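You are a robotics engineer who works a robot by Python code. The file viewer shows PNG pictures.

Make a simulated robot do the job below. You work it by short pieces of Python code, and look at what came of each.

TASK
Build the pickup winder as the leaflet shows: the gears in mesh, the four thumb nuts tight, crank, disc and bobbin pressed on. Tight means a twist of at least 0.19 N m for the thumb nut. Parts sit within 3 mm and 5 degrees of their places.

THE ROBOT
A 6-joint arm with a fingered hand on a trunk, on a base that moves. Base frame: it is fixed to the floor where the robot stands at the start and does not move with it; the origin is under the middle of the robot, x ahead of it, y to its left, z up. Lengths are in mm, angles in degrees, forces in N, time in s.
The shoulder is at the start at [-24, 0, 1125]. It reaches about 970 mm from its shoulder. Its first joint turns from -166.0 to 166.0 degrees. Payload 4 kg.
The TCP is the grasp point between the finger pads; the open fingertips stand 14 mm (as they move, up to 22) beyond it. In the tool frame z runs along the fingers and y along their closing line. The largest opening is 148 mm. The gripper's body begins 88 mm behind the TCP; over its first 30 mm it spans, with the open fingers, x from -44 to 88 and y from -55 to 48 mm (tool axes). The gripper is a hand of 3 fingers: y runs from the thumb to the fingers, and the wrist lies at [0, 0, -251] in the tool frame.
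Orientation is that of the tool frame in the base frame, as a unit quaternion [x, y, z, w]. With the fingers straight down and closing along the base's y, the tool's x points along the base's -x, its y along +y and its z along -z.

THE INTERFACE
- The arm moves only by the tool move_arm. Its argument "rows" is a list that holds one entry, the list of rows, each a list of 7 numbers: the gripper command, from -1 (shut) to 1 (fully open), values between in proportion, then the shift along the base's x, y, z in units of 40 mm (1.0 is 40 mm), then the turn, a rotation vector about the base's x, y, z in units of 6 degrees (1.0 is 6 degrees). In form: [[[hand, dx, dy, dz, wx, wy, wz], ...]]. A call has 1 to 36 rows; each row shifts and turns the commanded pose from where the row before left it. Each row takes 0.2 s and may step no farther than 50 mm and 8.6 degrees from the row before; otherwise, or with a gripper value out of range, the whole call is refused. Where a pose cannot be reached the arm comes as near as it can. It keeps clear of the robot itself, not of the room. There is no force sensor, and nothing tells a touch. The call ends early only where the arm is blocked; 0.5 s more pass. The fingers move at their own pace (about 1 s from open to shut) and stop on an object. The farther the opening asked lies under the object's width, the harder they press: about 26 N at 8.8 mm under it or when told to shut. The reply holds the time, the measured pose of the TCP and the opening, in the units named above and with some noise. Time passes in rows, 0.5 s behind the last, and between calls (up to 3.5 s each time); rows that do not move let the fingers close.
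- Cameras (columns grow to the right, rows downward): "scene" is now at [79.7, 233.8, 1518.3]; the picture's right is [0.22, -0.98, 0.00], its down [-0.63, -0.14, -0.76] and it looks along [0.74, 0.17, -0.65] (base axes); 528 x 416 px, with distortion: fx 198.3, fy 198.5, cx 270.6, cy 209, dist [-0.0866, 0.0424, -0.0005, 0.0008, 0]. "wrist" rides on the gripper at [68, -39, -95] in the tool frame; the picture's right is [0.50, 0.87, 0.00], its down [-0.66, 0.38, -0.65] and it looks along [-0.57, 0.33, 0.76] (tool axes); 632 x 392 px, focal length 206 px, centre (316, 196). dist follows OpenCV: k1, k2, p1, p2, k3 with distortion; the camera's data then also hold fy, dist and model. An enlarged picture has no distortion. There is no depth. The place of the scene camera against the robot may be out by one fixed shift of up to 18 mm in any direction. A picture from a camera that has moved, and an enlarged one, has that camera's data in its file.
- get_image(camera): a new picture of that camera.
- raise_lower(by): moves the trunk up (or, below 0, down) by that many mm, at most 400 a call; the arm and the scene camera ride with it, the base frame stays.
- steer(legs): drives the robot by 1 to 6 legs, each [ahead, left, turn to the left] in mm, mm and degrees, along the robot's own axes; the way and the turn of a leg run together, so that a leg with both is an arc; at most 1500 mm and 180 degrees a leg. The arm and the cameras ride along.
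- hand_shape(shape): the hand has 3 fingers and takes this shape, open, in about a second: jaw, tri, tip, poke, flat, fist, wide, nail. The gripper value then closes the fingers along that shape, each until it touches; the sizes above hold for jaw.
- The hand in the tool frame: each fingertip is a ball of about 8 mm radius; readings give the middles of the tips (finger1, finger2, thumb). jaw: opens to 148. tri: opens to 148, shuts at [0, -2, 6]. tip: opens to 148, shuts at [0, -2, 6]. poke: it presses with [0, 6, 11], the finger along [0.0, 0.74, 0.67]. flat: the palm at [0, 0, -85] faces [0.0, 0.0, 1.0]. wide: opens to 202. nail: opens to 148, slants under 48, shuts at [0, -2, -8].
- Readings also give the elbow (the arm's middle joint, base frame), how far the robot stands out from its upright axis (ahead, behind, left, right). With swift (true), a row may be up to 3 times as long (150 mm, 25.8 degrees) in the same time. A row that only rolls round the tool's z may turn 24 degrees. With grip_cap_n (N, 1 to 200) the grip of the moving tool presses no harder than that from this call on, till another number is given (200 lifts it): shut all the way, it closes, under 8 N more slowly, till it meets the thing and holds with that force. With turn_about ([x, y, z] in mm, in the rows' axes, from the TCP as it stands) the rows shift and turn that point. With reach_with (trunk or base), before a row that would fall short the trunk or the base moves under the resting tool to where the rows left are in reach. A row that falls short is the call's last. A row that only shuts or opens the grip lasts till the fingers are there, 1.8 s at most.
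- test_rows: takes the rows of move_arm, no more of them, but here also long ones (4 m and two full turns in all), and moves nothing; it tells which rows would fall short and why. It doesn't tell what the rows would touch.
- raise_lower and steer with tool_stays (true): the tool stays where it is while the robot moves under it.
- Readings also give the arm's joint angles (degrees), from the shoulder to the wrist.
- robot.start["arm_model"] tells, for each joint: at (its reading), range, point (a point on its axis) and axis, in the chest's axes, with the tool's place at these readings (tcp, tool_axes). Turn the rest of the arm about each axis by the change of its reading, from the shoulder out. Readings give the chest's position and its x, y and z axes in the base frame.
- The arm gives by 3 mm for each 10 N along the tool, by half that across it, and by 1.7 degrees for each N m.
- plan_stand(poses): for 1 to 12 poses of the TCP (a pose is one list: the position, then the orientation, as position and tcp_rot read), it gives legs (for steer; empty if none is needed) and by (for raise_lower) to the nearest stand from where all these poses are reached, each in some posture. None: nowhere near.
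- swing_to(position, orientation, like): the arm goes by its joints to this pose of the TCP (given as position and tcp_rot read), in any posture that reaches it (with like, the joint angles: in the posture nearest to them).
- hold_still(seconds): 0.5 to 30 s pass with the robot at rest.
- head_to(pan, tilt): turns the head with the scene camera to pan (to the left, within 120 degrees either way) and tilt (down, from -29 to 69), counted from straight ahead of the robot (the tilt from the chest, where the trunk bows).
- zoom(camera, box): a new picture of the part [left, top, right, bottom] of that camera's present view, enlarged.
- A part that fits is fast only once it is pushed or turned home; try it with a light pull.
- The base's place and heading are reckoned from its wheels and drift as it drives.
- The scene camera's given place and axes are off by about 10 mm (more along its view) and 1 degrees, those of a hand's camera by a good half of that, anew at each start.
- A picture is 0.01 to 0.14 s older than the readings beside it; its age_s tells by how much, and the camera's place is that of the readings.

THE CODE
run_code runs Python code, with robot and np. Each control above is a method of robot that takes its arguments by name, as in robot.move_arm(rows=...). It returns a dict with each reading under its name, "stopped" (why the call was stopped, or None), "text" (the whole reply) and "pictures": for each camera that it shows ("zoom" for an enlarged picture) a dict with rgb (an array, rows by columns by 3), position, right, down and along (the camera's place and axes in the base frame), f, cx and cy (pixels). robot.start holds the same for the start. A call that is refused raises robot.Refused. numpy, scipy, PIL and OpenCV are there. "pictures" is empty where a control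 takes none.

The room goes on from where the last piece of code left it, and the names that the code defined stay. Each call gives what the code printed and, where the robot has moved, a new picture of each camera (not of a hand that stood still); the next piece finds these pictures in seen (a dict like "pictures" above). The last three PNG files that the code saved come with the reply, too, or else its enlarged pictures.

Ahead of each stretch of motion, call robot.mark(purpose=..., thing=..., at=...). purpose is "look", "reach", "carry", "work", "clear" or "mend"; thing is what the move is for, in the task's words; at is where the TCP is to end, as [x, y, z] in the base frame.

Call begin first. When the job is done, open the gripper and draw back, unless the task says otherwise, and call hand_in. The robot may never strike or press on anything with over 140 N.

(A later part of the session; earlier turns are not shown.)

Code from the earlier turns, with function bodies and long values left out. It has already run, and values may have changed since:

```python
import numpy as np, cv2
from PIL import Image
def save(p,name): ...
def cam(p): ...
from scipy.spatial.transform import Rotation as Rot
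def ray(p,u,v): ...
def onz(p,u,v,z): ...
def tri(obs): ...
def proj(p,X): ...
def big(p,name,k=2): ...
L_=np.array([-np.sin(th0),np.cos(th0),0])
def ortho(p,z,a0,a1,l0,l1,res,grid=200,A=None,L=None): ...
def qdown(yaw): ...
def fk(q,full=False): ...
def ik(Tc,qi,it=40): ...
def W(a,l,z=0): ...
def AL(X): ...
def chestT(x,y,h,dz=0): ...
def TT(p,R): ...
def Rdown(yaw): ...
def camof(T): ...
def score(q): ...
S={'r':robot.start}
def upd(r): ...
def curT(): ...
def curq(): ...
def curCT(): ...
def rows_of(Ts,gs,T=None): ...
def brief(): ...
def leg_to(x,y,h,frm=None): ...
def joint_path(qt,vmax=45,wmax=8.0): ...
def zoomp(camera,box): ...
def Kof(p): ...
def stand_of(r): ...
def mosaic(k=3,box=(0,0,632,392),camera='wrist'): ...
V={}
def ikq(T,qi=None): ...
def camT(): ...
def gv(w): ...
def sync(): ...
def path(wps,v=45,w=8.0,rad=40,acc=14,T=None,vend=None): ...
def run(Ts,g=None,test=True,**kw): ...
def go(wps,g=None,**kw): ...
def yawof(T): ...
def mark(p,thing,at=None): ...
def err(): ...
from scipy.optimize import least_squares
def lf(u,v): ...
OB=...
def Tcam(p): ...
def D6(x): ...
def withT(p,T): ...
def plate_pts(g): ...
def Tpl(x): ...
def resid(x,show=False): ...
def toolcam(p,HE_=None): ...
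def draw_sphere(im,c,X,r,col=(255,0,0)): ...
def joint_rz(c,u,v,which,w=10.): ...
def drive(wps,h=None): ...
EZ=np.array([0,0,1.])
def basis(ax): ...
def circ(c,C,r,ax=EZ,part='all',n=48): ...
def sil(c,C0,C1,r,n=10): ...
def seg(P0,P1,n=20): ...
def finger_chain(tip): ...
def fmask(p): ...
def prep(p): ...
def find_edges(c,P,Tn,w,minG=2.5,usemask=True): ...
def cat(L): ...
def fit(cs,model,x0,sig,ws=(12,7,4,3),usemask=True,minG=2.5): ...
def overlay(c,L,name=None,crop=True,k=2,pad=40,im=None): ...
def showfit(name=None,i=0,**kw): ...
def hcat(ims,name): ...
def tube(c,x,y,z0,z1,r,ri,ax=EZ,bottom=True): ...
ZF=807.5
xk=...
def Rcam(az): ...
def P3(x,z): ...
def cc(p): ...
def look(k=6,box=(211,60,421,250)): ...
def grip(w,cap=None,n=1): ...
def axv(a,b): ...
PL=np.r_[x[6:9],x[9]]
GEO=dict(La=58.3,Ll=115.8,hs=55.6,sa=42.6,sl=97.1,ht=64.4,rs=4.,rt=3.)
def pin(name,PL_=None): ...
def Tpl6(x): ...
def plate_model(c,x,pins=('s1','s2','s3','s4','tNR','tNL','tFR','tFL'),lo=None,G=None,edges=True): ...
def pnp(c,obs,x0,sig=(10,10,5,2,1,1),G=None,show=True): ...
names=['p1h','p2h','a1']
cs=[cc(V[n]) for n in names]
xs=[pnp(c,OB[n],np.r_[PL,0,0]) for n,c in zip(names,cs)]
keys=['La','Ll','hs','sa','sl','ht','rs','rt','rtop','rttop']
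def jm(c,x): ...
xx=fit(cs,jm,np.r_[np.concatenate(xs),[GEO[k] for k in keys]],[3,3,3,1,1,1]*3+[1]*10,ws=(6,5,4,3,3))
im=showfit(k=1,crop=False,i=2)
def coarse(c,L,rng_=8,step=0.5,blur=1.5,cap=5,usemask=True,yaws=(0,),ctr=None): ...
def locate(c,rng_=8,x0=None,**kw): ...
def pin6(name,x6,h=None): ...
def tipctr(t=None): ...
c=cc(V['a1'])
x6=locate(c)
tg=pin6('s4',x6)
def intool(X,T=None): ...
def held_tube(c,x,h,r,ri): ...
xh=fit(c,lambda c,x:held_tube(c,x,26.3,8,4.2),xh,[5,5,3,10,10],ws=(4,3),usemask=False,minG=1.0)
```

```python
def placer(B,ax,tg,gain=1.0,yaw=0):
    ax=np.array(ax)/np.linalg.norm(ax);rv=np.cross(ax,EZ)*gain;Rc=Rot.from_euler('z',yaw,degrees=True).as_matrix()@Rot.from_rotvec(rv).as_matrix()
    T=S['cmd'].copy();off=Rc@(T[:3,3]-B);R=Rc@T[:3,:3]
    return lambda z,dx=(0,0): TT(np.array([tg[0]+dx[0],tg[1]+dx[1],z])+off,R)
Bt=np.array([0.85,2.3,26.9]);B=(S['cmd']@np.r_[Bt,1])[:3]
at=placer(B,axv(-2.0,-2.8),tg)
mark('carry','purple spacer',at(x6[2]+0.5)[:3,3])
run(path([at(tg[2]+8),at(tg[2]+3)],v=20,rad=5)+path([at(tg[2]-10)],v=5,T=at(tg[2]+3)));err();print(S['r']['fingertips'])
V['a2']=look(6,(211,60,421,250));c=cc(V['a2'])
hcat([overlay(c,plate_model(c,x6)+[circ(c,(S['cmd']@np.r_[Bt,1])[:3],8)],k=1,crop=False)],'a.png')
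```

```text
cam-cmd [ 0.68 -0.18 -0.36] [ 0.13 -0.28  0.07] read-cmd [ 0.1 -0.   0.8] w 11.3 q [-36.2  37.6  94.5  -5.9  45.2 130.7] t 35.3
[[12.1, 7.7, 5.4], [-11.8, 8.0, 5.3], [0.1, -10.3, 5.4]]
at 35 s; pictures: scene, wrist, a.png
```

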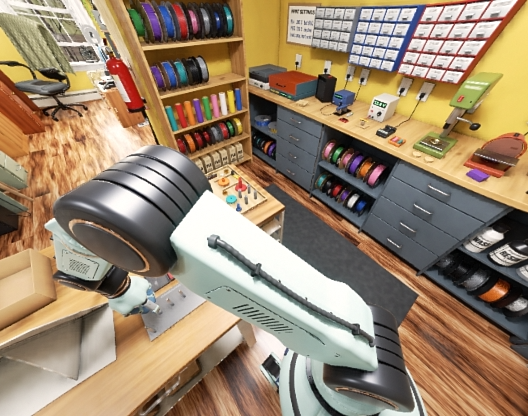

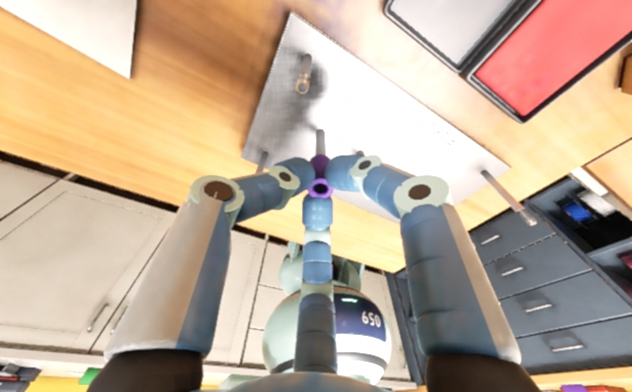

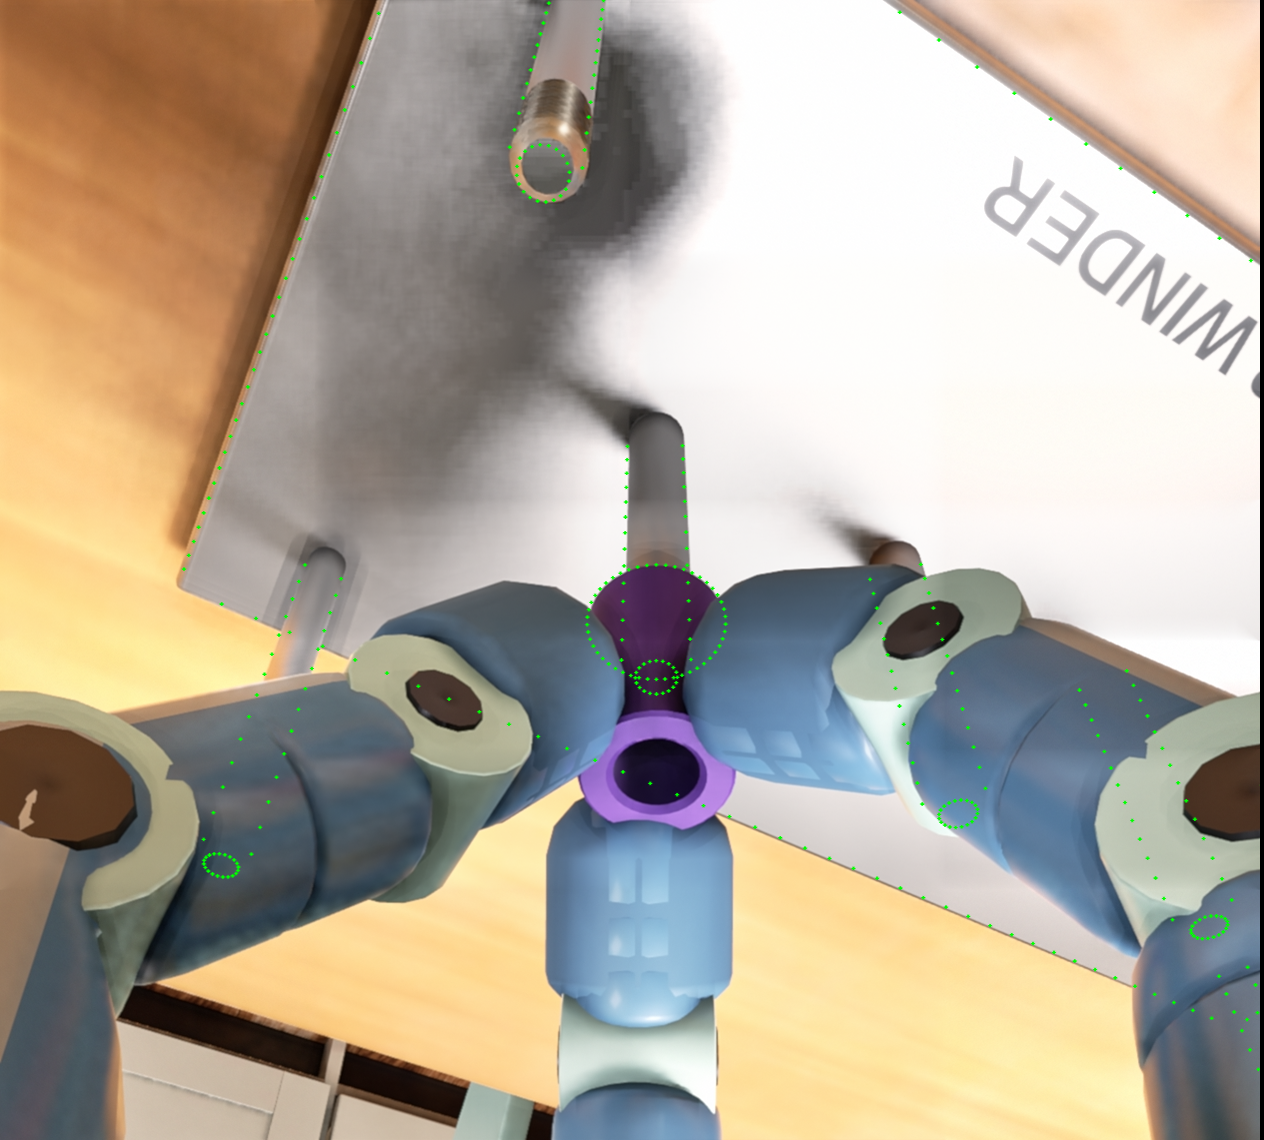

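```python
go([at(x6[2]+0.6)],v=16);print(S['r']['fingertips'])
mark('clear','purple spacer')
grip(25,n=1)
V['a3']=look(6,(211,60,421,250))
PL=x6[:4].copy()
p0=S['cmd'][:3,3];pk=P3(xk,0)-10.3*L_
mark('reach','pink spacer',P3(pk,827.5))
go([TT(P3(p0,930),Rcam(30)),TT(P3(pk,915),Rcam(90)),TT(P3(pk,856),Rcam(90))],gv(24),rad=28);err();print(S['r']['fingertips'])
V['h2']=look();hcat([V['a3']['rgb'][300:1000,300:1000],V['h2']['rgb']],'a.png')
```

```text
[[13.1, 6.9, 5.2], [-11.5, 9.0, 5.3], [-0.3, -10.0, 4.9]]
w 26.7 [[18.2, 10.3, 6.7], [-17.9, 11.0, 5.8], [-0.1, -20.3, 5.9]] t 37.3
cam-cmd [0.14 0.04 0.2 ] [-0.15  0.17 -0.08] read-cmd [ 0.4 -0.4 -1.4] w 24.2 q [-1.1 61.1 47.7 -0.4 63.9 31.7] t 40.8
[[18.2, 10.3, 6.7], [-18.5, 10.6, 5.6], [-0.1, -20.3, 5.9]]
at 41 s; pictures: scene, wrist, a.png
```

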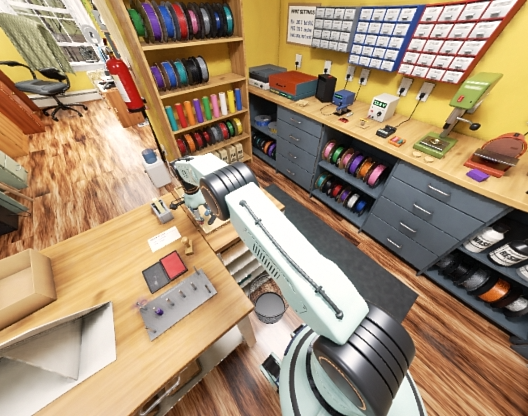

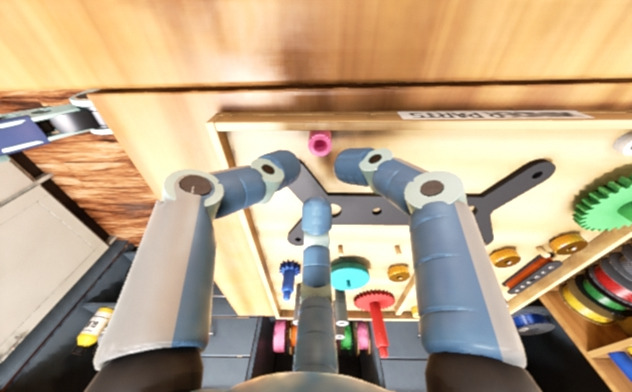

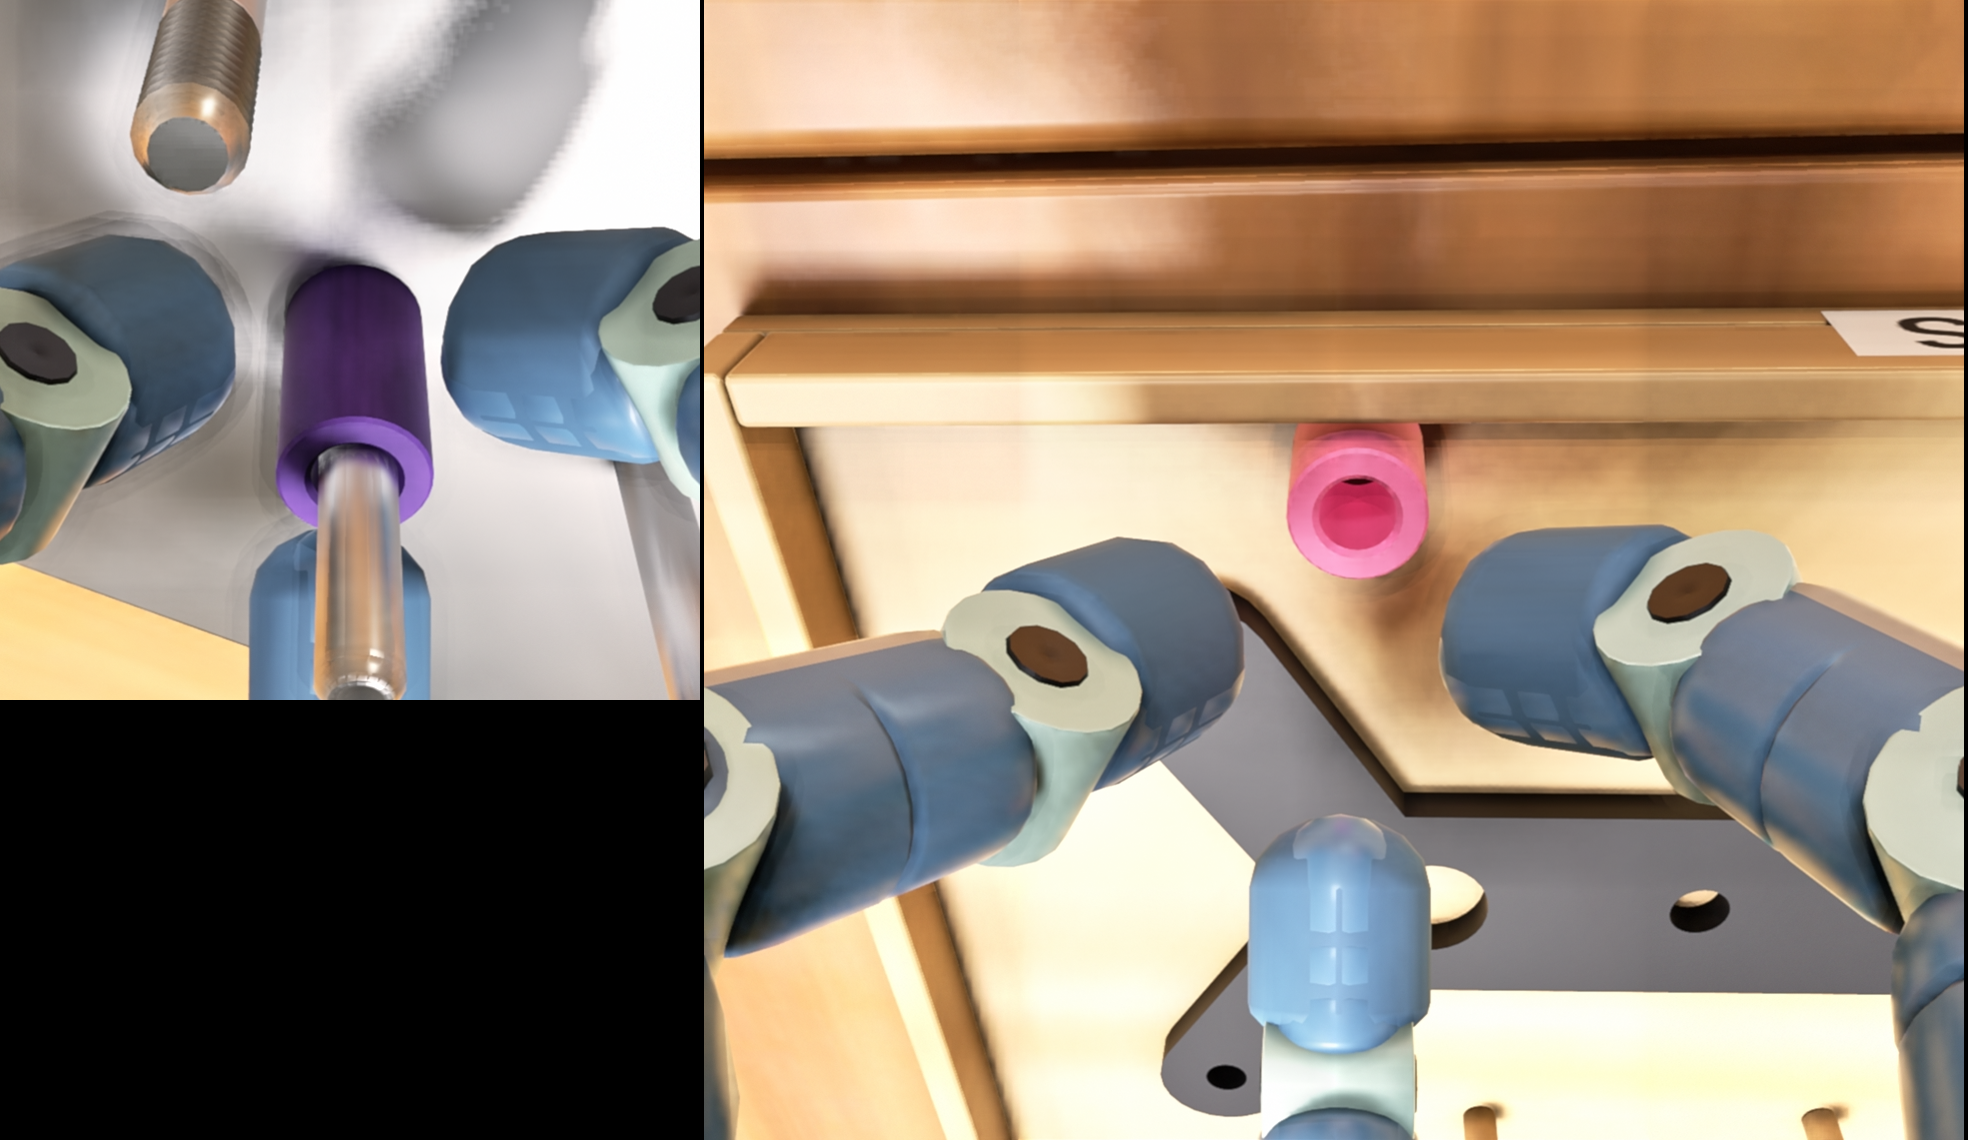

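```python
c=cc(V['h2']);p=onz(c,1357-704,511,823.8)
def top_tube(c,x,r=8,ri=4.2,ch=0.8):
    C1=np.array(x[:3]);return [circ(c,C1,ri+ch),circ(c,C1-EZ*ch,ri,EZ,(110,250)),circ(c,C1-EZ*0.3,r-.1,EZ,(95,265),48),sil(c,C1-EZ*4,C1-EZ*.5,r,6)]
xk2=fit(c,top_tube,p,[5,5,.3],ws=(5,4,3),minG=1.2);print(AL(xk2),S['q'],'first',AL(P3(xk,0)));i1=showfit(k=2)
for z in (817.5,819.5,821.5):print(z,[AL(onz(c,u,v,z)).round(1) for u,v in [(38,427),(650,422),(1250,418),(30,374),(650,372)]])
print('corner floor',AL(onz(c,92,428,ZF)),AL(onz(c,158,640,ZF)),'top',[AL(onz(c,105,648,z)).round(1) for z in(817.5,819.5,821.5)])
V['t2']=look(3,(0,0,632,392));V['w1']=look(6,(526,110,632,210))
hcat([i1,V['w1']['rgb']],'a.png')
Image.fromarray(np.hstack([ortho(cc(V['t2']),812,800,1200,-340,40,0.45,50),ortho(cc(V['p2']),812,800,1200,-340,40,0.45,50)])).save('b.png')
```

```text
[894.358  -0.022 824.142] n=108 in=0.73 med=0.60 first [892.317  -0.      0.   ]
817.5 [array([824.4,   7.9, 817.5]), array([893.9,   8.5, 817.5]), array([960.8,   8.9, 817.5]), array([825.4,  14. , 817.5]), array([893.9,  14.2, 817.5])]
819.5 [array([825.4,   8.8, 819.5]), array([894. ,   9.4, 819.5]), array([959.8,   9.8, 819.5]), array([826.5,  14.8, 819.5]), array([893.9,  14.9, 819.5])]
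821.5 [array([826.4,   9.7, 821.5]), array([894. ,  10.2, 821.5]), array([958.8,  10.6, 821.5]), array([827.5,  15.5, 821.5]), array([893.9,  15.7, 821.5])]
corner floor [825.789   3.534 807.5  ] [826.085 -26.877 807.5  ] top [array([823.6, -21.7, 817.5]), array([824.6, -20.4, 819.5]), array([825.7, -19.1, 821.5])]
at 41 s; pictures: a.png, b.png
```

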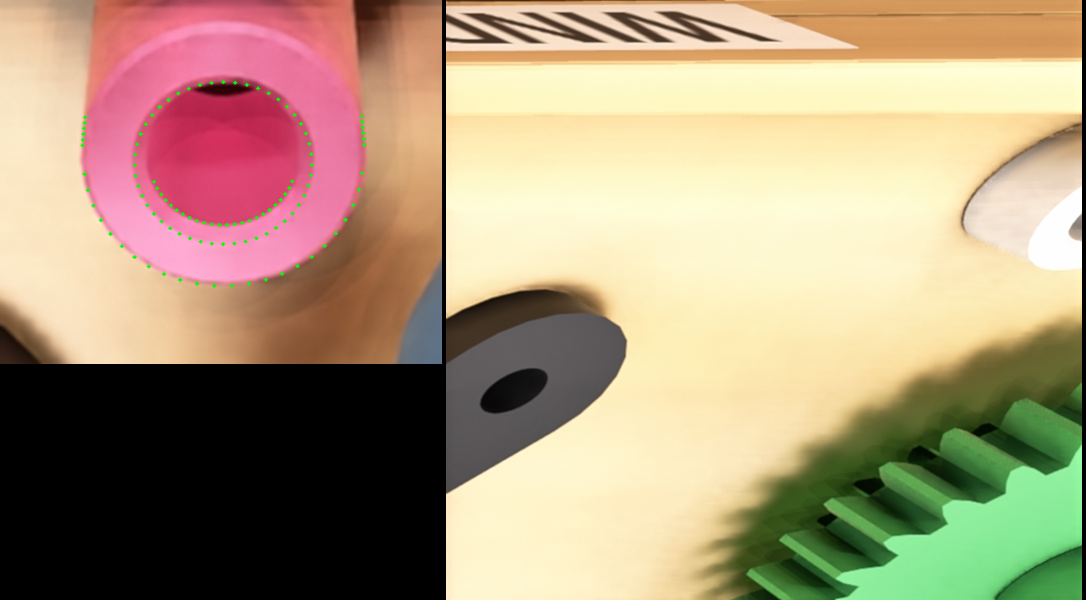

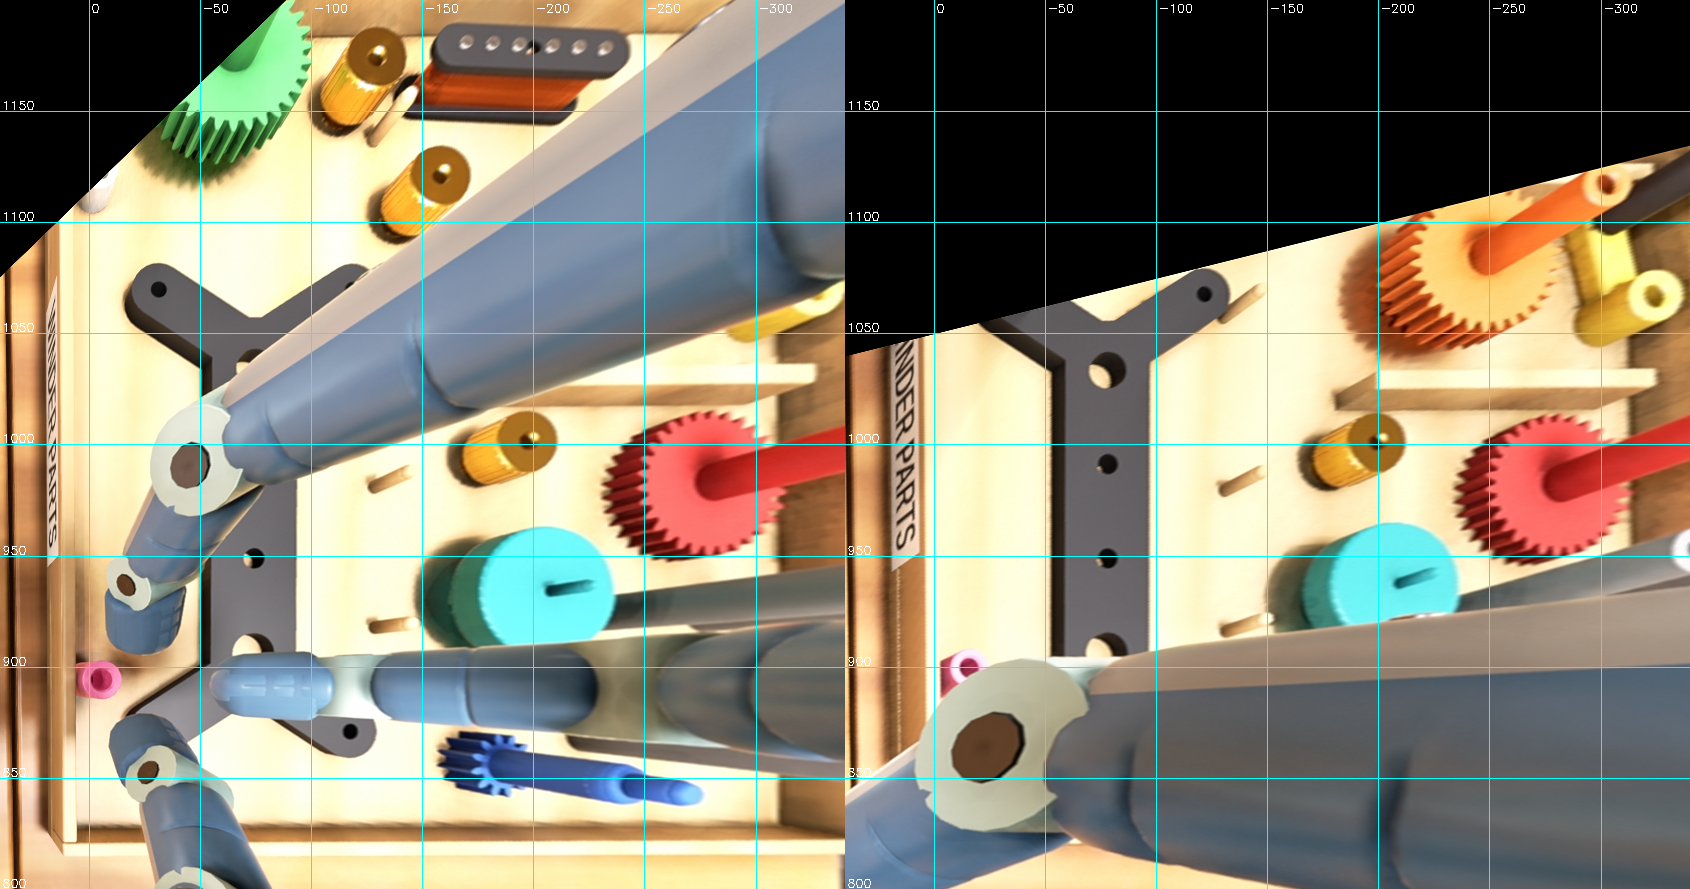

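```python
pk=P3(xk2,828)-10.0*L_
mark('reach','pink spacer',pk)
go([TT(P3(pk,845),Rcam(90)),TT(pk,Rcam(90))],v=14,rad=5)
mark('work','pink spacer: slide it off the rim',pk-11*L_)
ws_=[20,16,12,9,9,9]
run([TT(pk+L_*d,Rcam(90)) for d in (.4,1,1.6,2,2,2)],[gv(w) for w in ws_],grip_cap_n=5);print(S['r']['width'],S['r']['fingertips'])
V['g2']=look()
go([TT(pk-11*L_,Rcam(90))],v=5);print(S['r']['width'],S['r']['fingertips'])
V['g3']=look();hcat([V['g2']['rgb'][350:1000,300:1000],V['g3']['rgb'][350:1000,300:1000]],'a.png')
```

```text
17.1 [[11.5, 7.9, 5.5], [-8.5, 4.9, 2.2], [0.6, -16.1, 5.8]]
16.7 [[11.5, 7.9, 5.5], [-7.8, 4.8, 2.7], [0.6, -16.1, 5.8]]
at 44 s; pictures: scene, wrist, a.png
```

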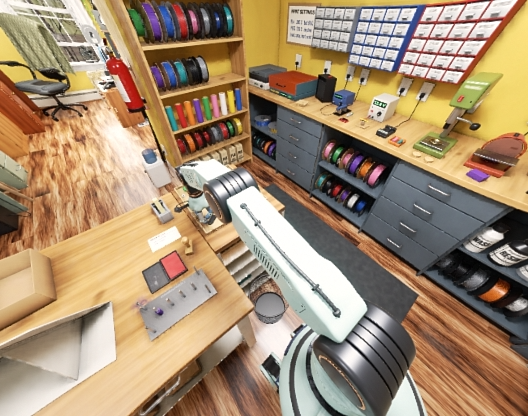

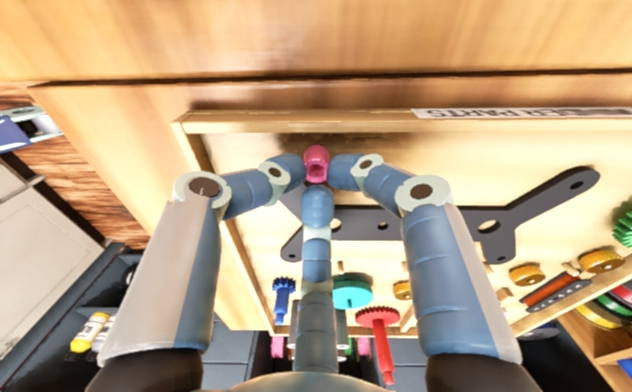

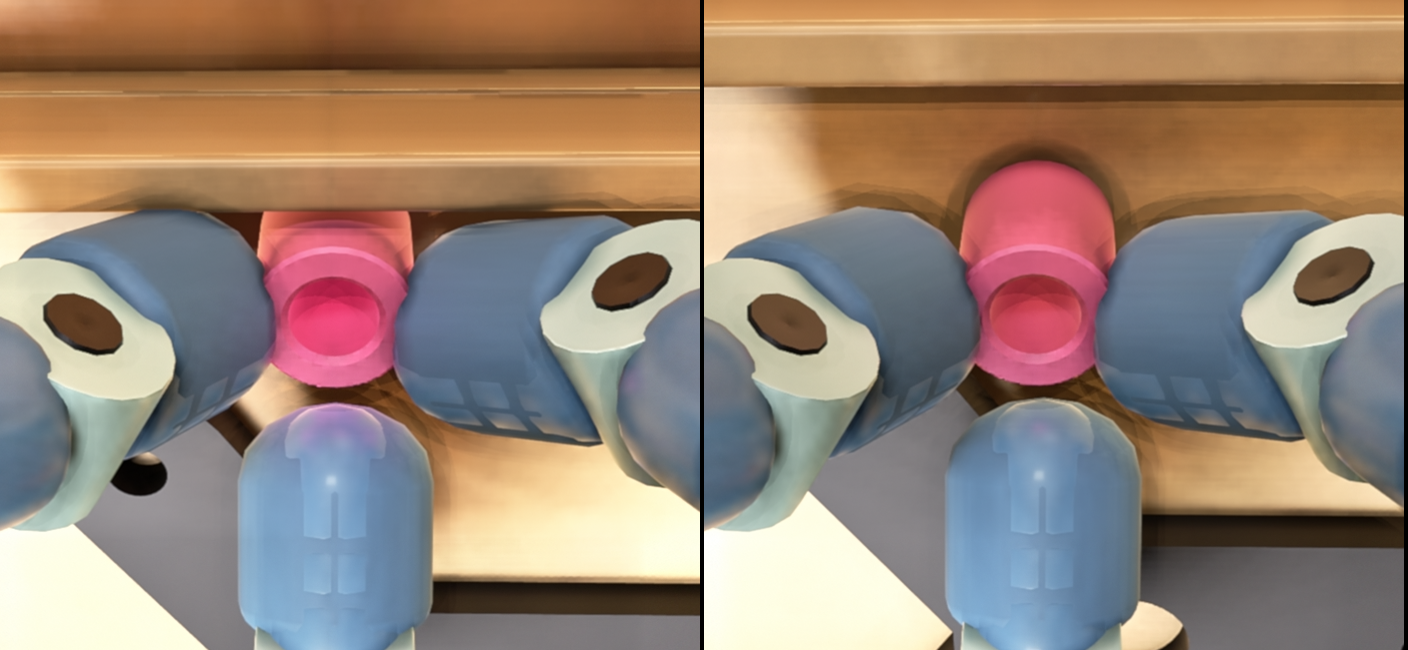

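```python
mark('reach','pink spacer',P3(xk2,826.5)-13*L_)
T0c=S['cmd'].copy();T1=TT(P3(xk2,826.5)-13*L_,Rcam(90))
run([T0c,T0c,T0c]+path([T1],v=5),[gv(18),gv(25),gv(25)]+[gv(25)]*len(path([T1],v=5)));print(S['r']['width'],S['r']['fingertips'])
V['g4']=look();c=cc(V['g4'])
m=lambda c,x:top_tube(c,x)+[circ(c,np.r_[x[:2],ZF+.3],8,EZ,(-50,50))]
x0=P3(xk2,823.8)-13*L_;s,d,_=coarse(c,m(c,x0),5,.25,usemask=False)
xk3=fit(c,m,x0+d,[5,5,.5],ws=(5,4,3),minG=1.2,usemask=False);print(AL(xk3),intool(xk3),S['q']);showfit('a.png',k=2,pad=150)
```

```text
25.7 [[16.3, 11.3, 5.0], [-16.2, 9.6, 5.9], [0.3, -20.8, 6.1]]
[894.112 -10.851 824.519] [ 1.757 -1.298  1.981] n=128 in=0.70 med=0.62
at 46 s; pictures: scene, wrist, a.png
```

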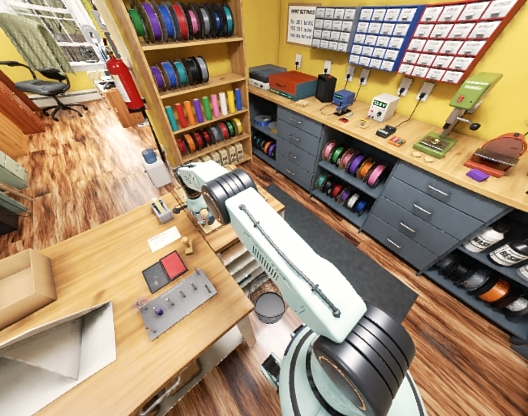

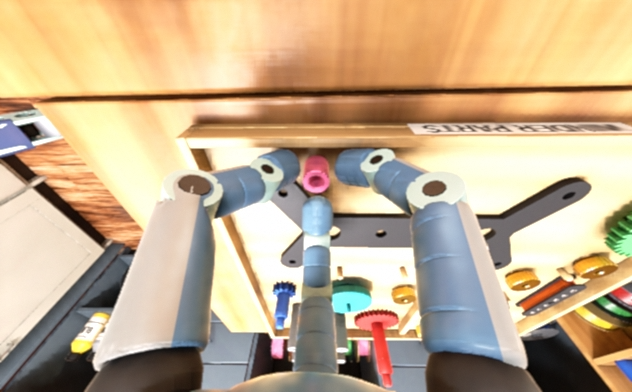

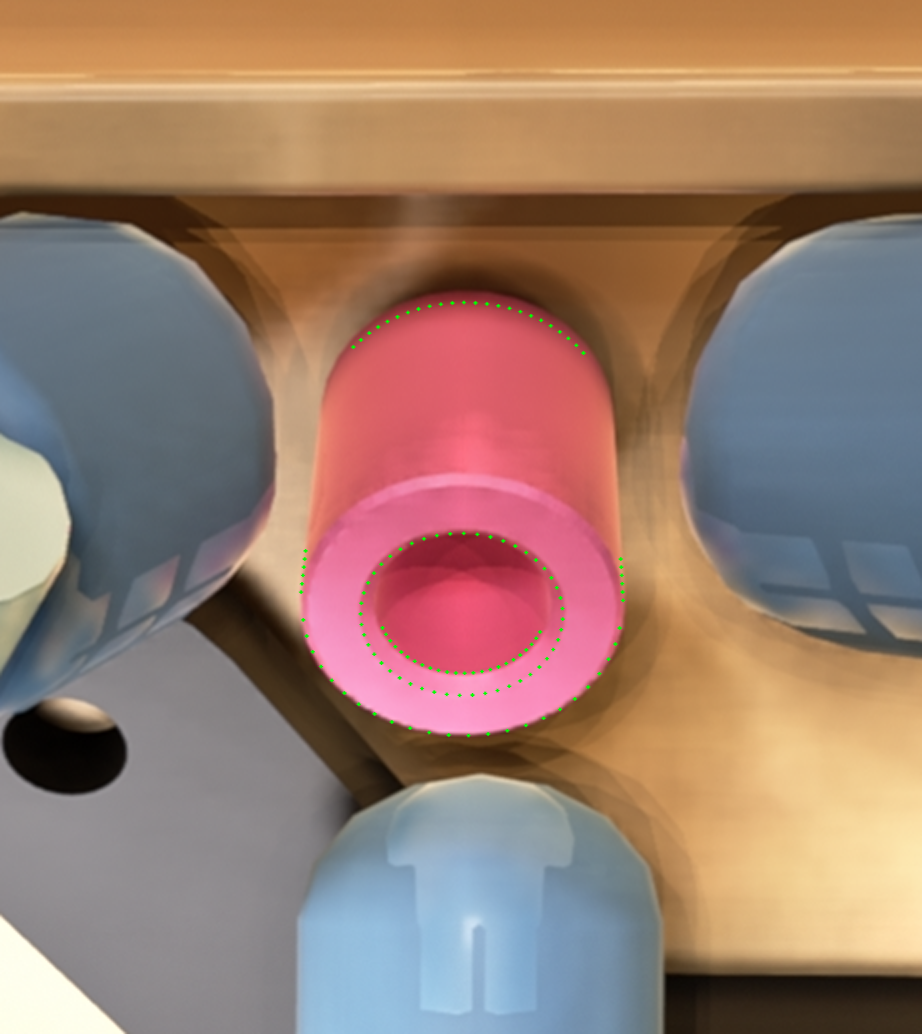

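```python
T1=S['cmd'].copy();T1[:3,3]+=1.2*L_
run([T1],test=False);grip(None,7)
tg=pin('s3');p0=S['cmd'][:3,3]
mark('carry','pink spacer',P3(tg,tg[2]-56+19))
go([TT(P3(p0,920),Rcam(90)),TT(P3(tg,925),Rcam(120)),TT(P3(tg,913),Rcam(120))],rad=45);err();print(S['r']['fingertips'],tipctr())
V['a']=look(6,(140,0,500,250));c=cc(V['a']);x6=locate(c,lo={'s4':28});tg=pin6('s3',x6)
im=showfit(k=1,crop=False);Image.fromarray(im[0:1400,200:1900]).save('a.png')
```

```text
w 13.0 [[13.0, 6.8, 4.1], [-11.5, 6.0, 5.9], [-0.1, -13.2, 4.6]] t 48.2
cam-cmd [ 1.92 -2.17 -0.62] [-0.04  0.13 -0.08] read-cmd [ 0.9 -0.5  0.4] w 13.0 q [-32.3  30.  103.3  -6.1  40.4  37.2] t 51.2
[[12.0, 6.8, 5.2], [-11.6, 4.7, 6.3], [-0.1, -13.2, 4.6]] (array([ 0.715, -0.033,  5.367]), np.float64(13.192618053248893))
plate [630.91 221.33 813.47] [25.43 -0.13 -0.19] n=242 in=0.71 med=0.50
at 51 s; pictures: scene, wrist, a.png
```

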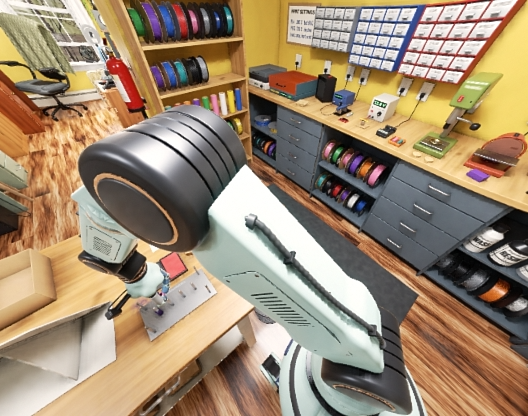

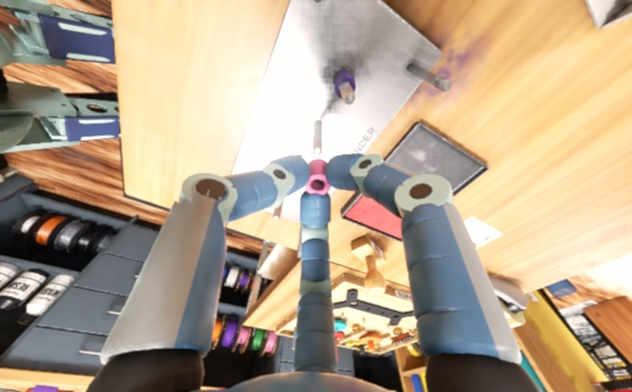

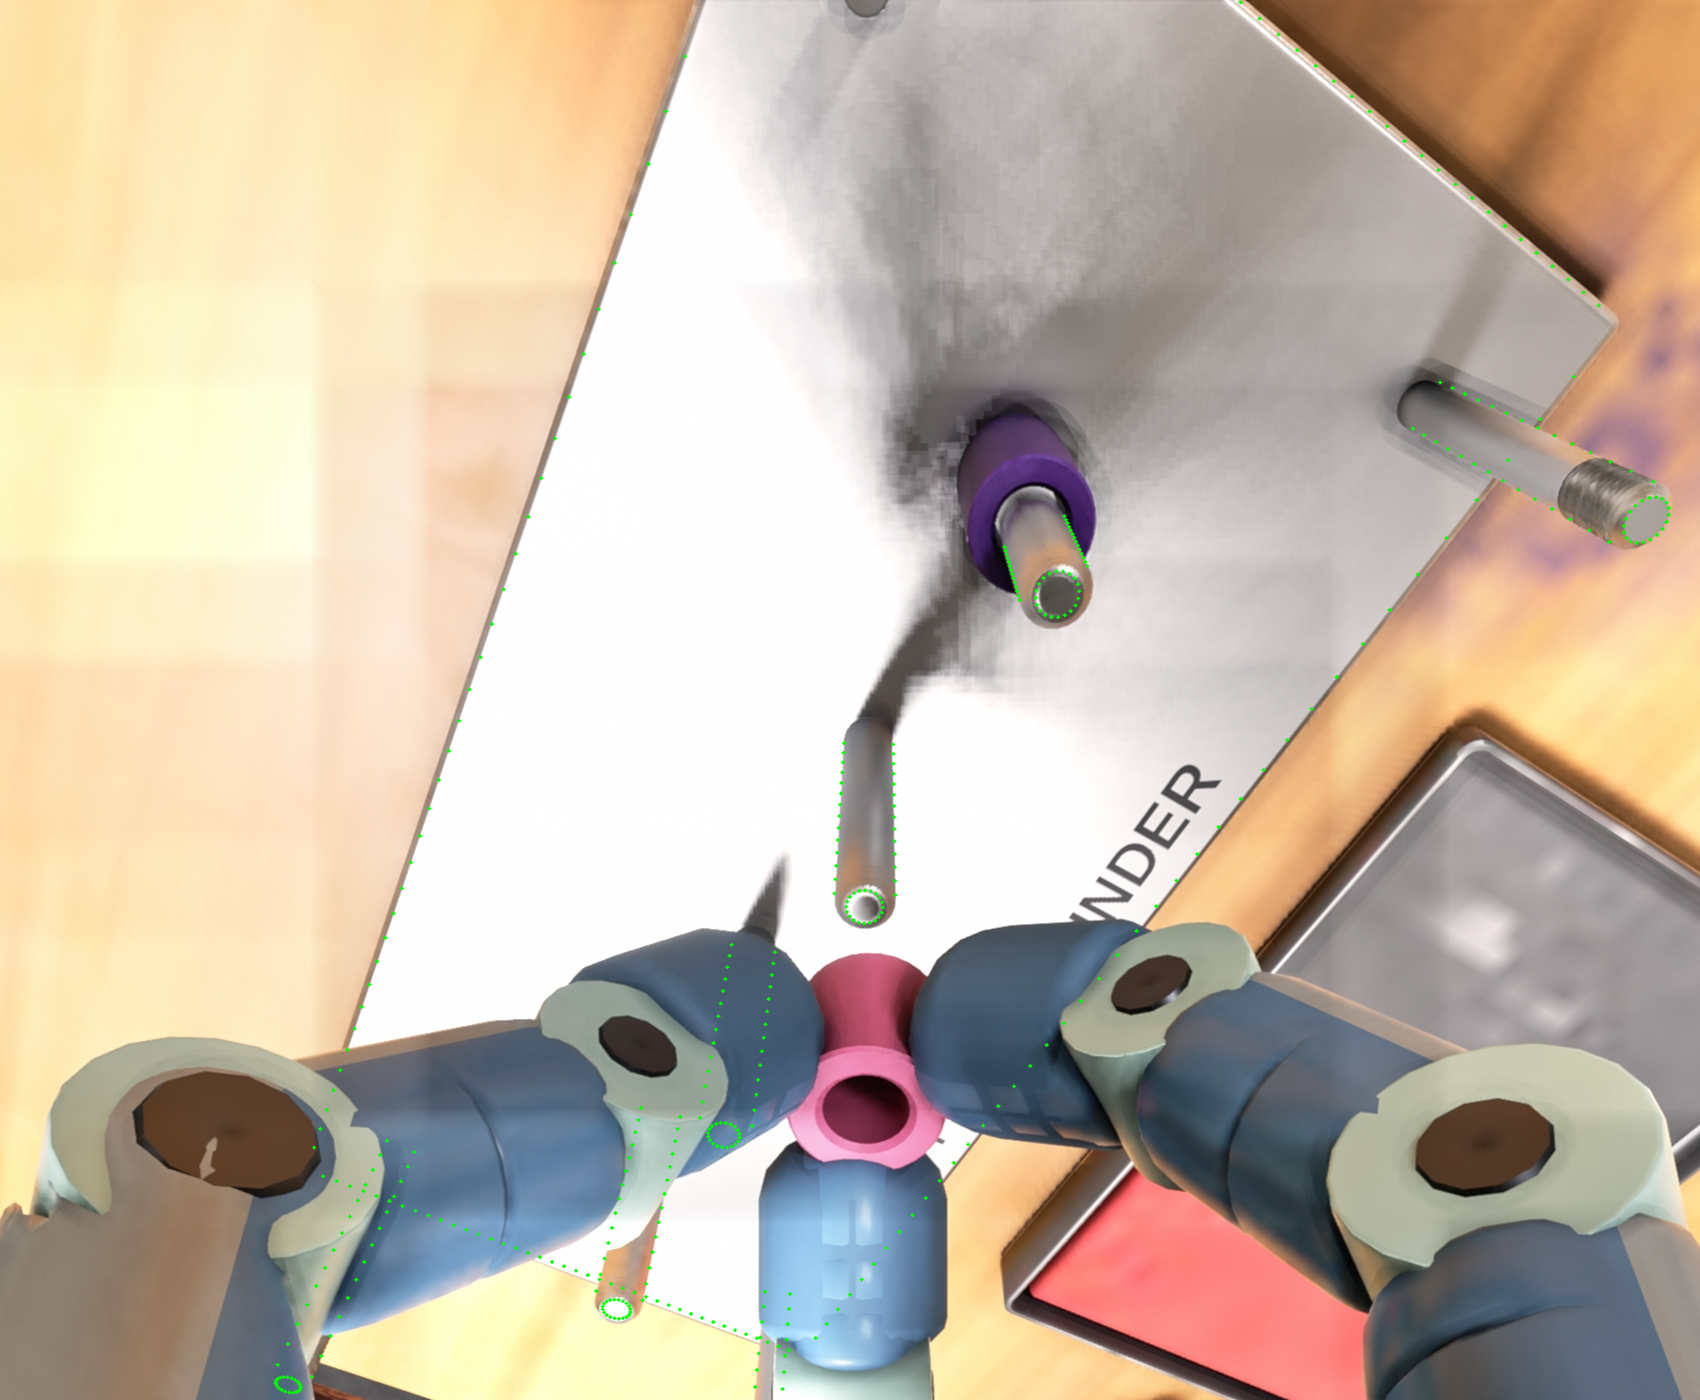

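```python
def fit_held(c,zt,h,r=8,ri=4.2,sz=0.7,name='a.png',rngb=3):
    C=(S['cmd']@np.r_[tipctr()[0][:2],zt,1])[:3]
    s,d,_=coarse(c,held_tube(c,np.r_[C,0,0],h,r,ri)[:5],3,.2,usemask=False,blur=1);C=C+d
    s,d,_=coarse(c,held_tube(c,np.r_[C,0,0],h,r,ri)[5:],rngb,.2,usemask=False,blur=1)
    xh=fit(c,lambda c,x:held_tube(c,x,h,r,ri),[*C,*np.degrees(-d[:2]/h)],[3,3,sz*0.15,10,10],ws=(5,4,3),usemask=False,minG=1.0)
    ax=axv(*xh[3:]);B=xh[:3]-ax*h;print('top',intool(xh[:3]).round(2),'bot',intool(B).round(2),'tilt',xh[3:].round(1),S['q'],'tips',tipctr()[0].round(1))
    showfit(name,k=3,pad=50);return B,ax
B,ax=fit_held(c,1.8,17);print(AL(tg-B))
```

```text
top [0.13 0.76 1.66] bot [ 1.46  0.42 18.61] tilt [ 2.9 -3.6] n=100 in=0.82 med=0.69 tips [ 0.7 -0.   5.4]
[ -0.492  -0.928 -24.972]
at 51 s; pictures: a.png
```

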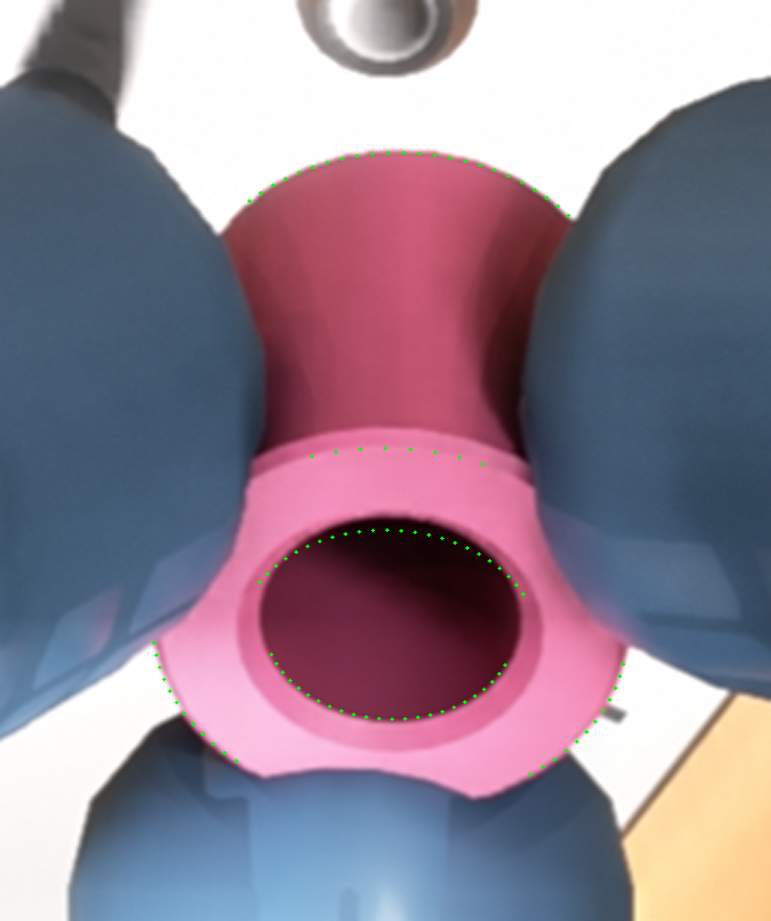

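```python
def insert(at,ztip,zend,v=16,slow=5,pre=3,lead=9):
    Ts=path([at(ztip+pre+5),at(ztip+pre)],v=20,rad=5);Ts+=path([at(ztip-lead)],v=slow,T=Ts[-1],vend=9)
    if zend<ztip-lead-.5: Ts+=path([at(zend)],v=v,T=Ts[-1])
    return run(Ts)
at=placer(B,ax,tg,0.4)
mark('carry','pink spacer',at(x6[2]+.6)[:3,3])
insert(at,tg[2],x6[2]+0.6);print(S['r']['fingertips'])
V['s']=look(6,(263,130,368,260));i1=V['s']['rgb']
mark('clear','pink spacer')
grip(24)
i2=look(6,(263,130,368,260))['rgb'];hcat([i1,i2],'a.png')
PL=x6[:4].copy()
print('cab corner',AL(onz(cc(V['t1']),1037,812,804)),AL(onz(cc(V['t1']),590,347,804)))
Sx=robot.get_image(camera='scene')['pictures']['scene']
Image.fromarray(np.hstack([ortho(Sx,0,-100,1400,-1300,300,2.5,100),ortho(seen['scene'],0,-100,1400,-1300,300,2.5,100)])).save('b.png')
```

```text
[[12.5, 7.6, 5.0], [-10.5, 6.3, 6.3], [-0.1, -13.2, 4.6]]
w 23.7 [[16.6, 10.1, 5.7], [-16.4, 9.1, 5.2], [0.1, -18.9, 5.2]] t 54.9
cab corner [ 740.111 -363.788  804.   ] [732.682  25.53  804.   ]
at 55 s; pictures: scene, wrist, a.png, b.png
```

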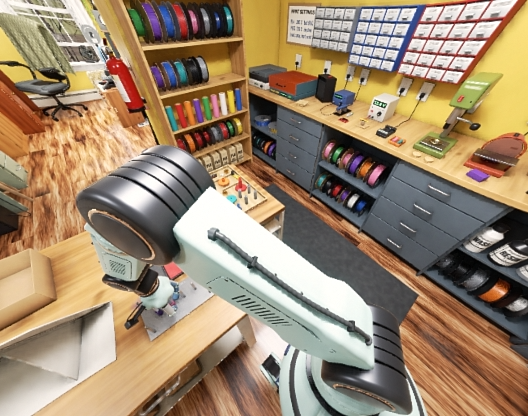

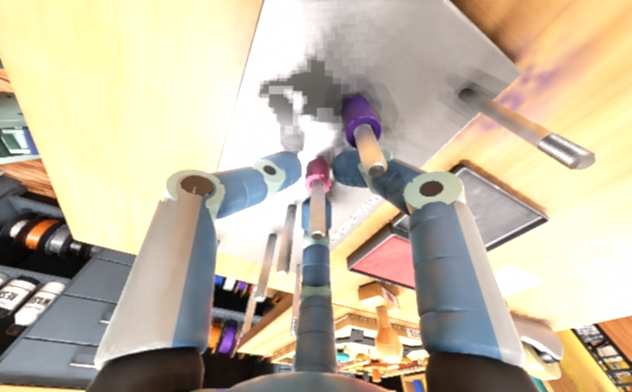

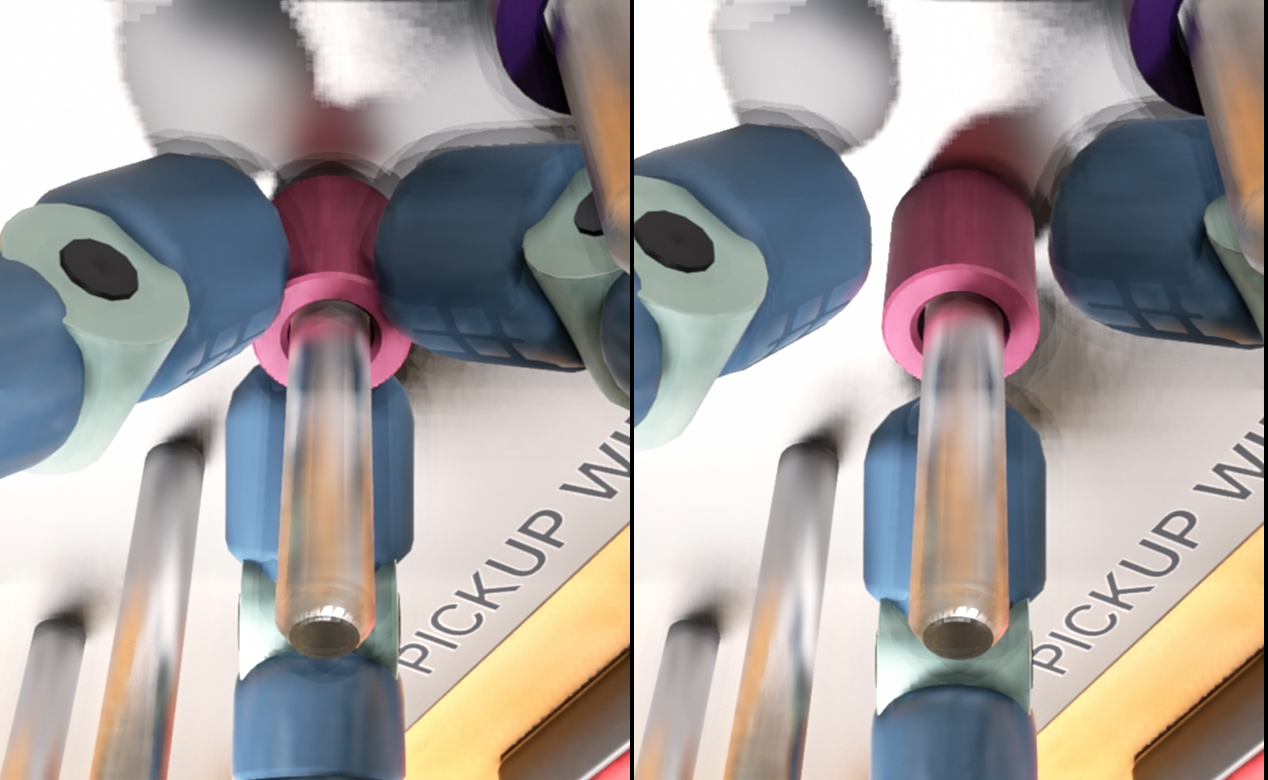

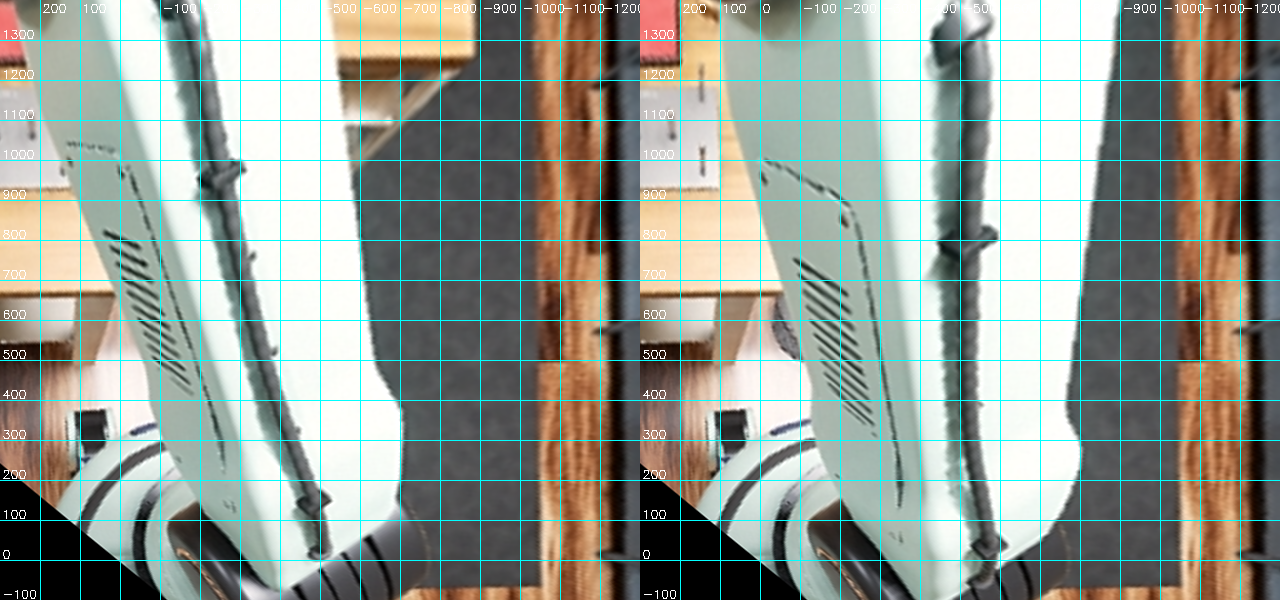

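```python
p0=S['cmd'][:3,3]
mark('clear','pink spacer',P3(p0,945))
go([TT(P3(p0,900),S['cmd'][:3,:3]),TT(P3(p0,945),Rcam(105))],rad=15)
def drive(wps):
    b0=list(S['r']['robot x, y, heading']);frm=b0;legs=[];Tb=S['cmd'].copy()
    for w in wps:
        p=W(w[0],w[1]);hh=24.8+(w[2] if len(w)>2 else 0)
        if abs(hh-frm[2])<1.0:hh=frm[2]
        legs.append(leg_to(p[0],p[1],hh,frm));frm=[p[0],p[1],hh]
    r=upd(robot.steer(legs=legs));b=r['robot x, y, heading']
    B2=lambda b:TT(np.array([b[0],b[1],0]),Rot.from_euler('z',b[2],degrees=True).as_matrix())
    S['cmd']=B2(b)@np.linalg.inv(B2(b0))@Tb
    print('base',AL([b[0],b[1],0])[:2].round(1),b[2],'tcp',AL(S['cmd'][:3,3]).round(1));err()
    return r
W2P=W(1136.3,-244.7)
mark('reach','white spacer',P3(W2P,822))
drive([(130,-400),(650,-665)]);
```

```text
base [ 660.2 -650.8] 25.8 tcp [1058.4 -373.5  945. ]
cam-cmd [-0.05 -8.28 -0.47] [-0.01  0.1   0.07] read-cmd [ 0.6 -7.9 -0.2] w 23.0 q [-32.7  26.8 102.6  -5.9  44.4  52.2] t 63.8
at 64 s; pictures: scene, wrist
```

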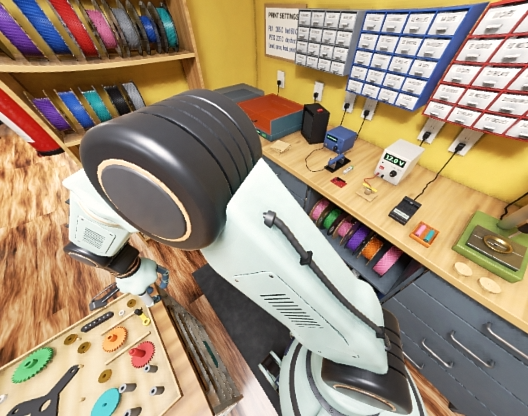

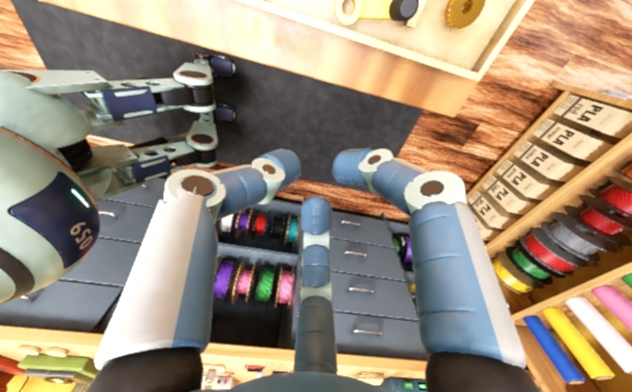

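```python
def resync():
    T=camT();yw=np.radians(yawof(T)-yawof(S['cmd']));S['cmd'][:2,3]=T[:2,3];S['cmd'][:3,:3]=Rot.from_euler('z',yw).as_matrix()@S['cmd'][:3,:3]
_drive=drive
def drive(wps):
    r=_drive(wps);resync();return r
resync()
t4=zoomp('scene',[0,285,200,416])
go([TT(P3(W2P,915),Rcam(60)),TT(P3(W2P,858),Rcam(60))],rad=45);err()
V['h']=look();V['t3']=look(3,(0,0,632,392));hcat([V['h']['rgb'],t4['rgb']],'a.png')
Image.fromarray(ortho(cc(V['t3']),812,900,1220,-360,40,0.4,50)).save('b.png')
```

```text
cam-cmd [0.61 4.1  0.18] [-0.04  0.26 -0.09] read-cmd [0.5 1.5 0.2] w 23.0 q [-38.2  55.   63.5  -5.6  55.8 102.4] t 66.3
at 66 s; pictures: scene, wrist, a.png, b.png
```

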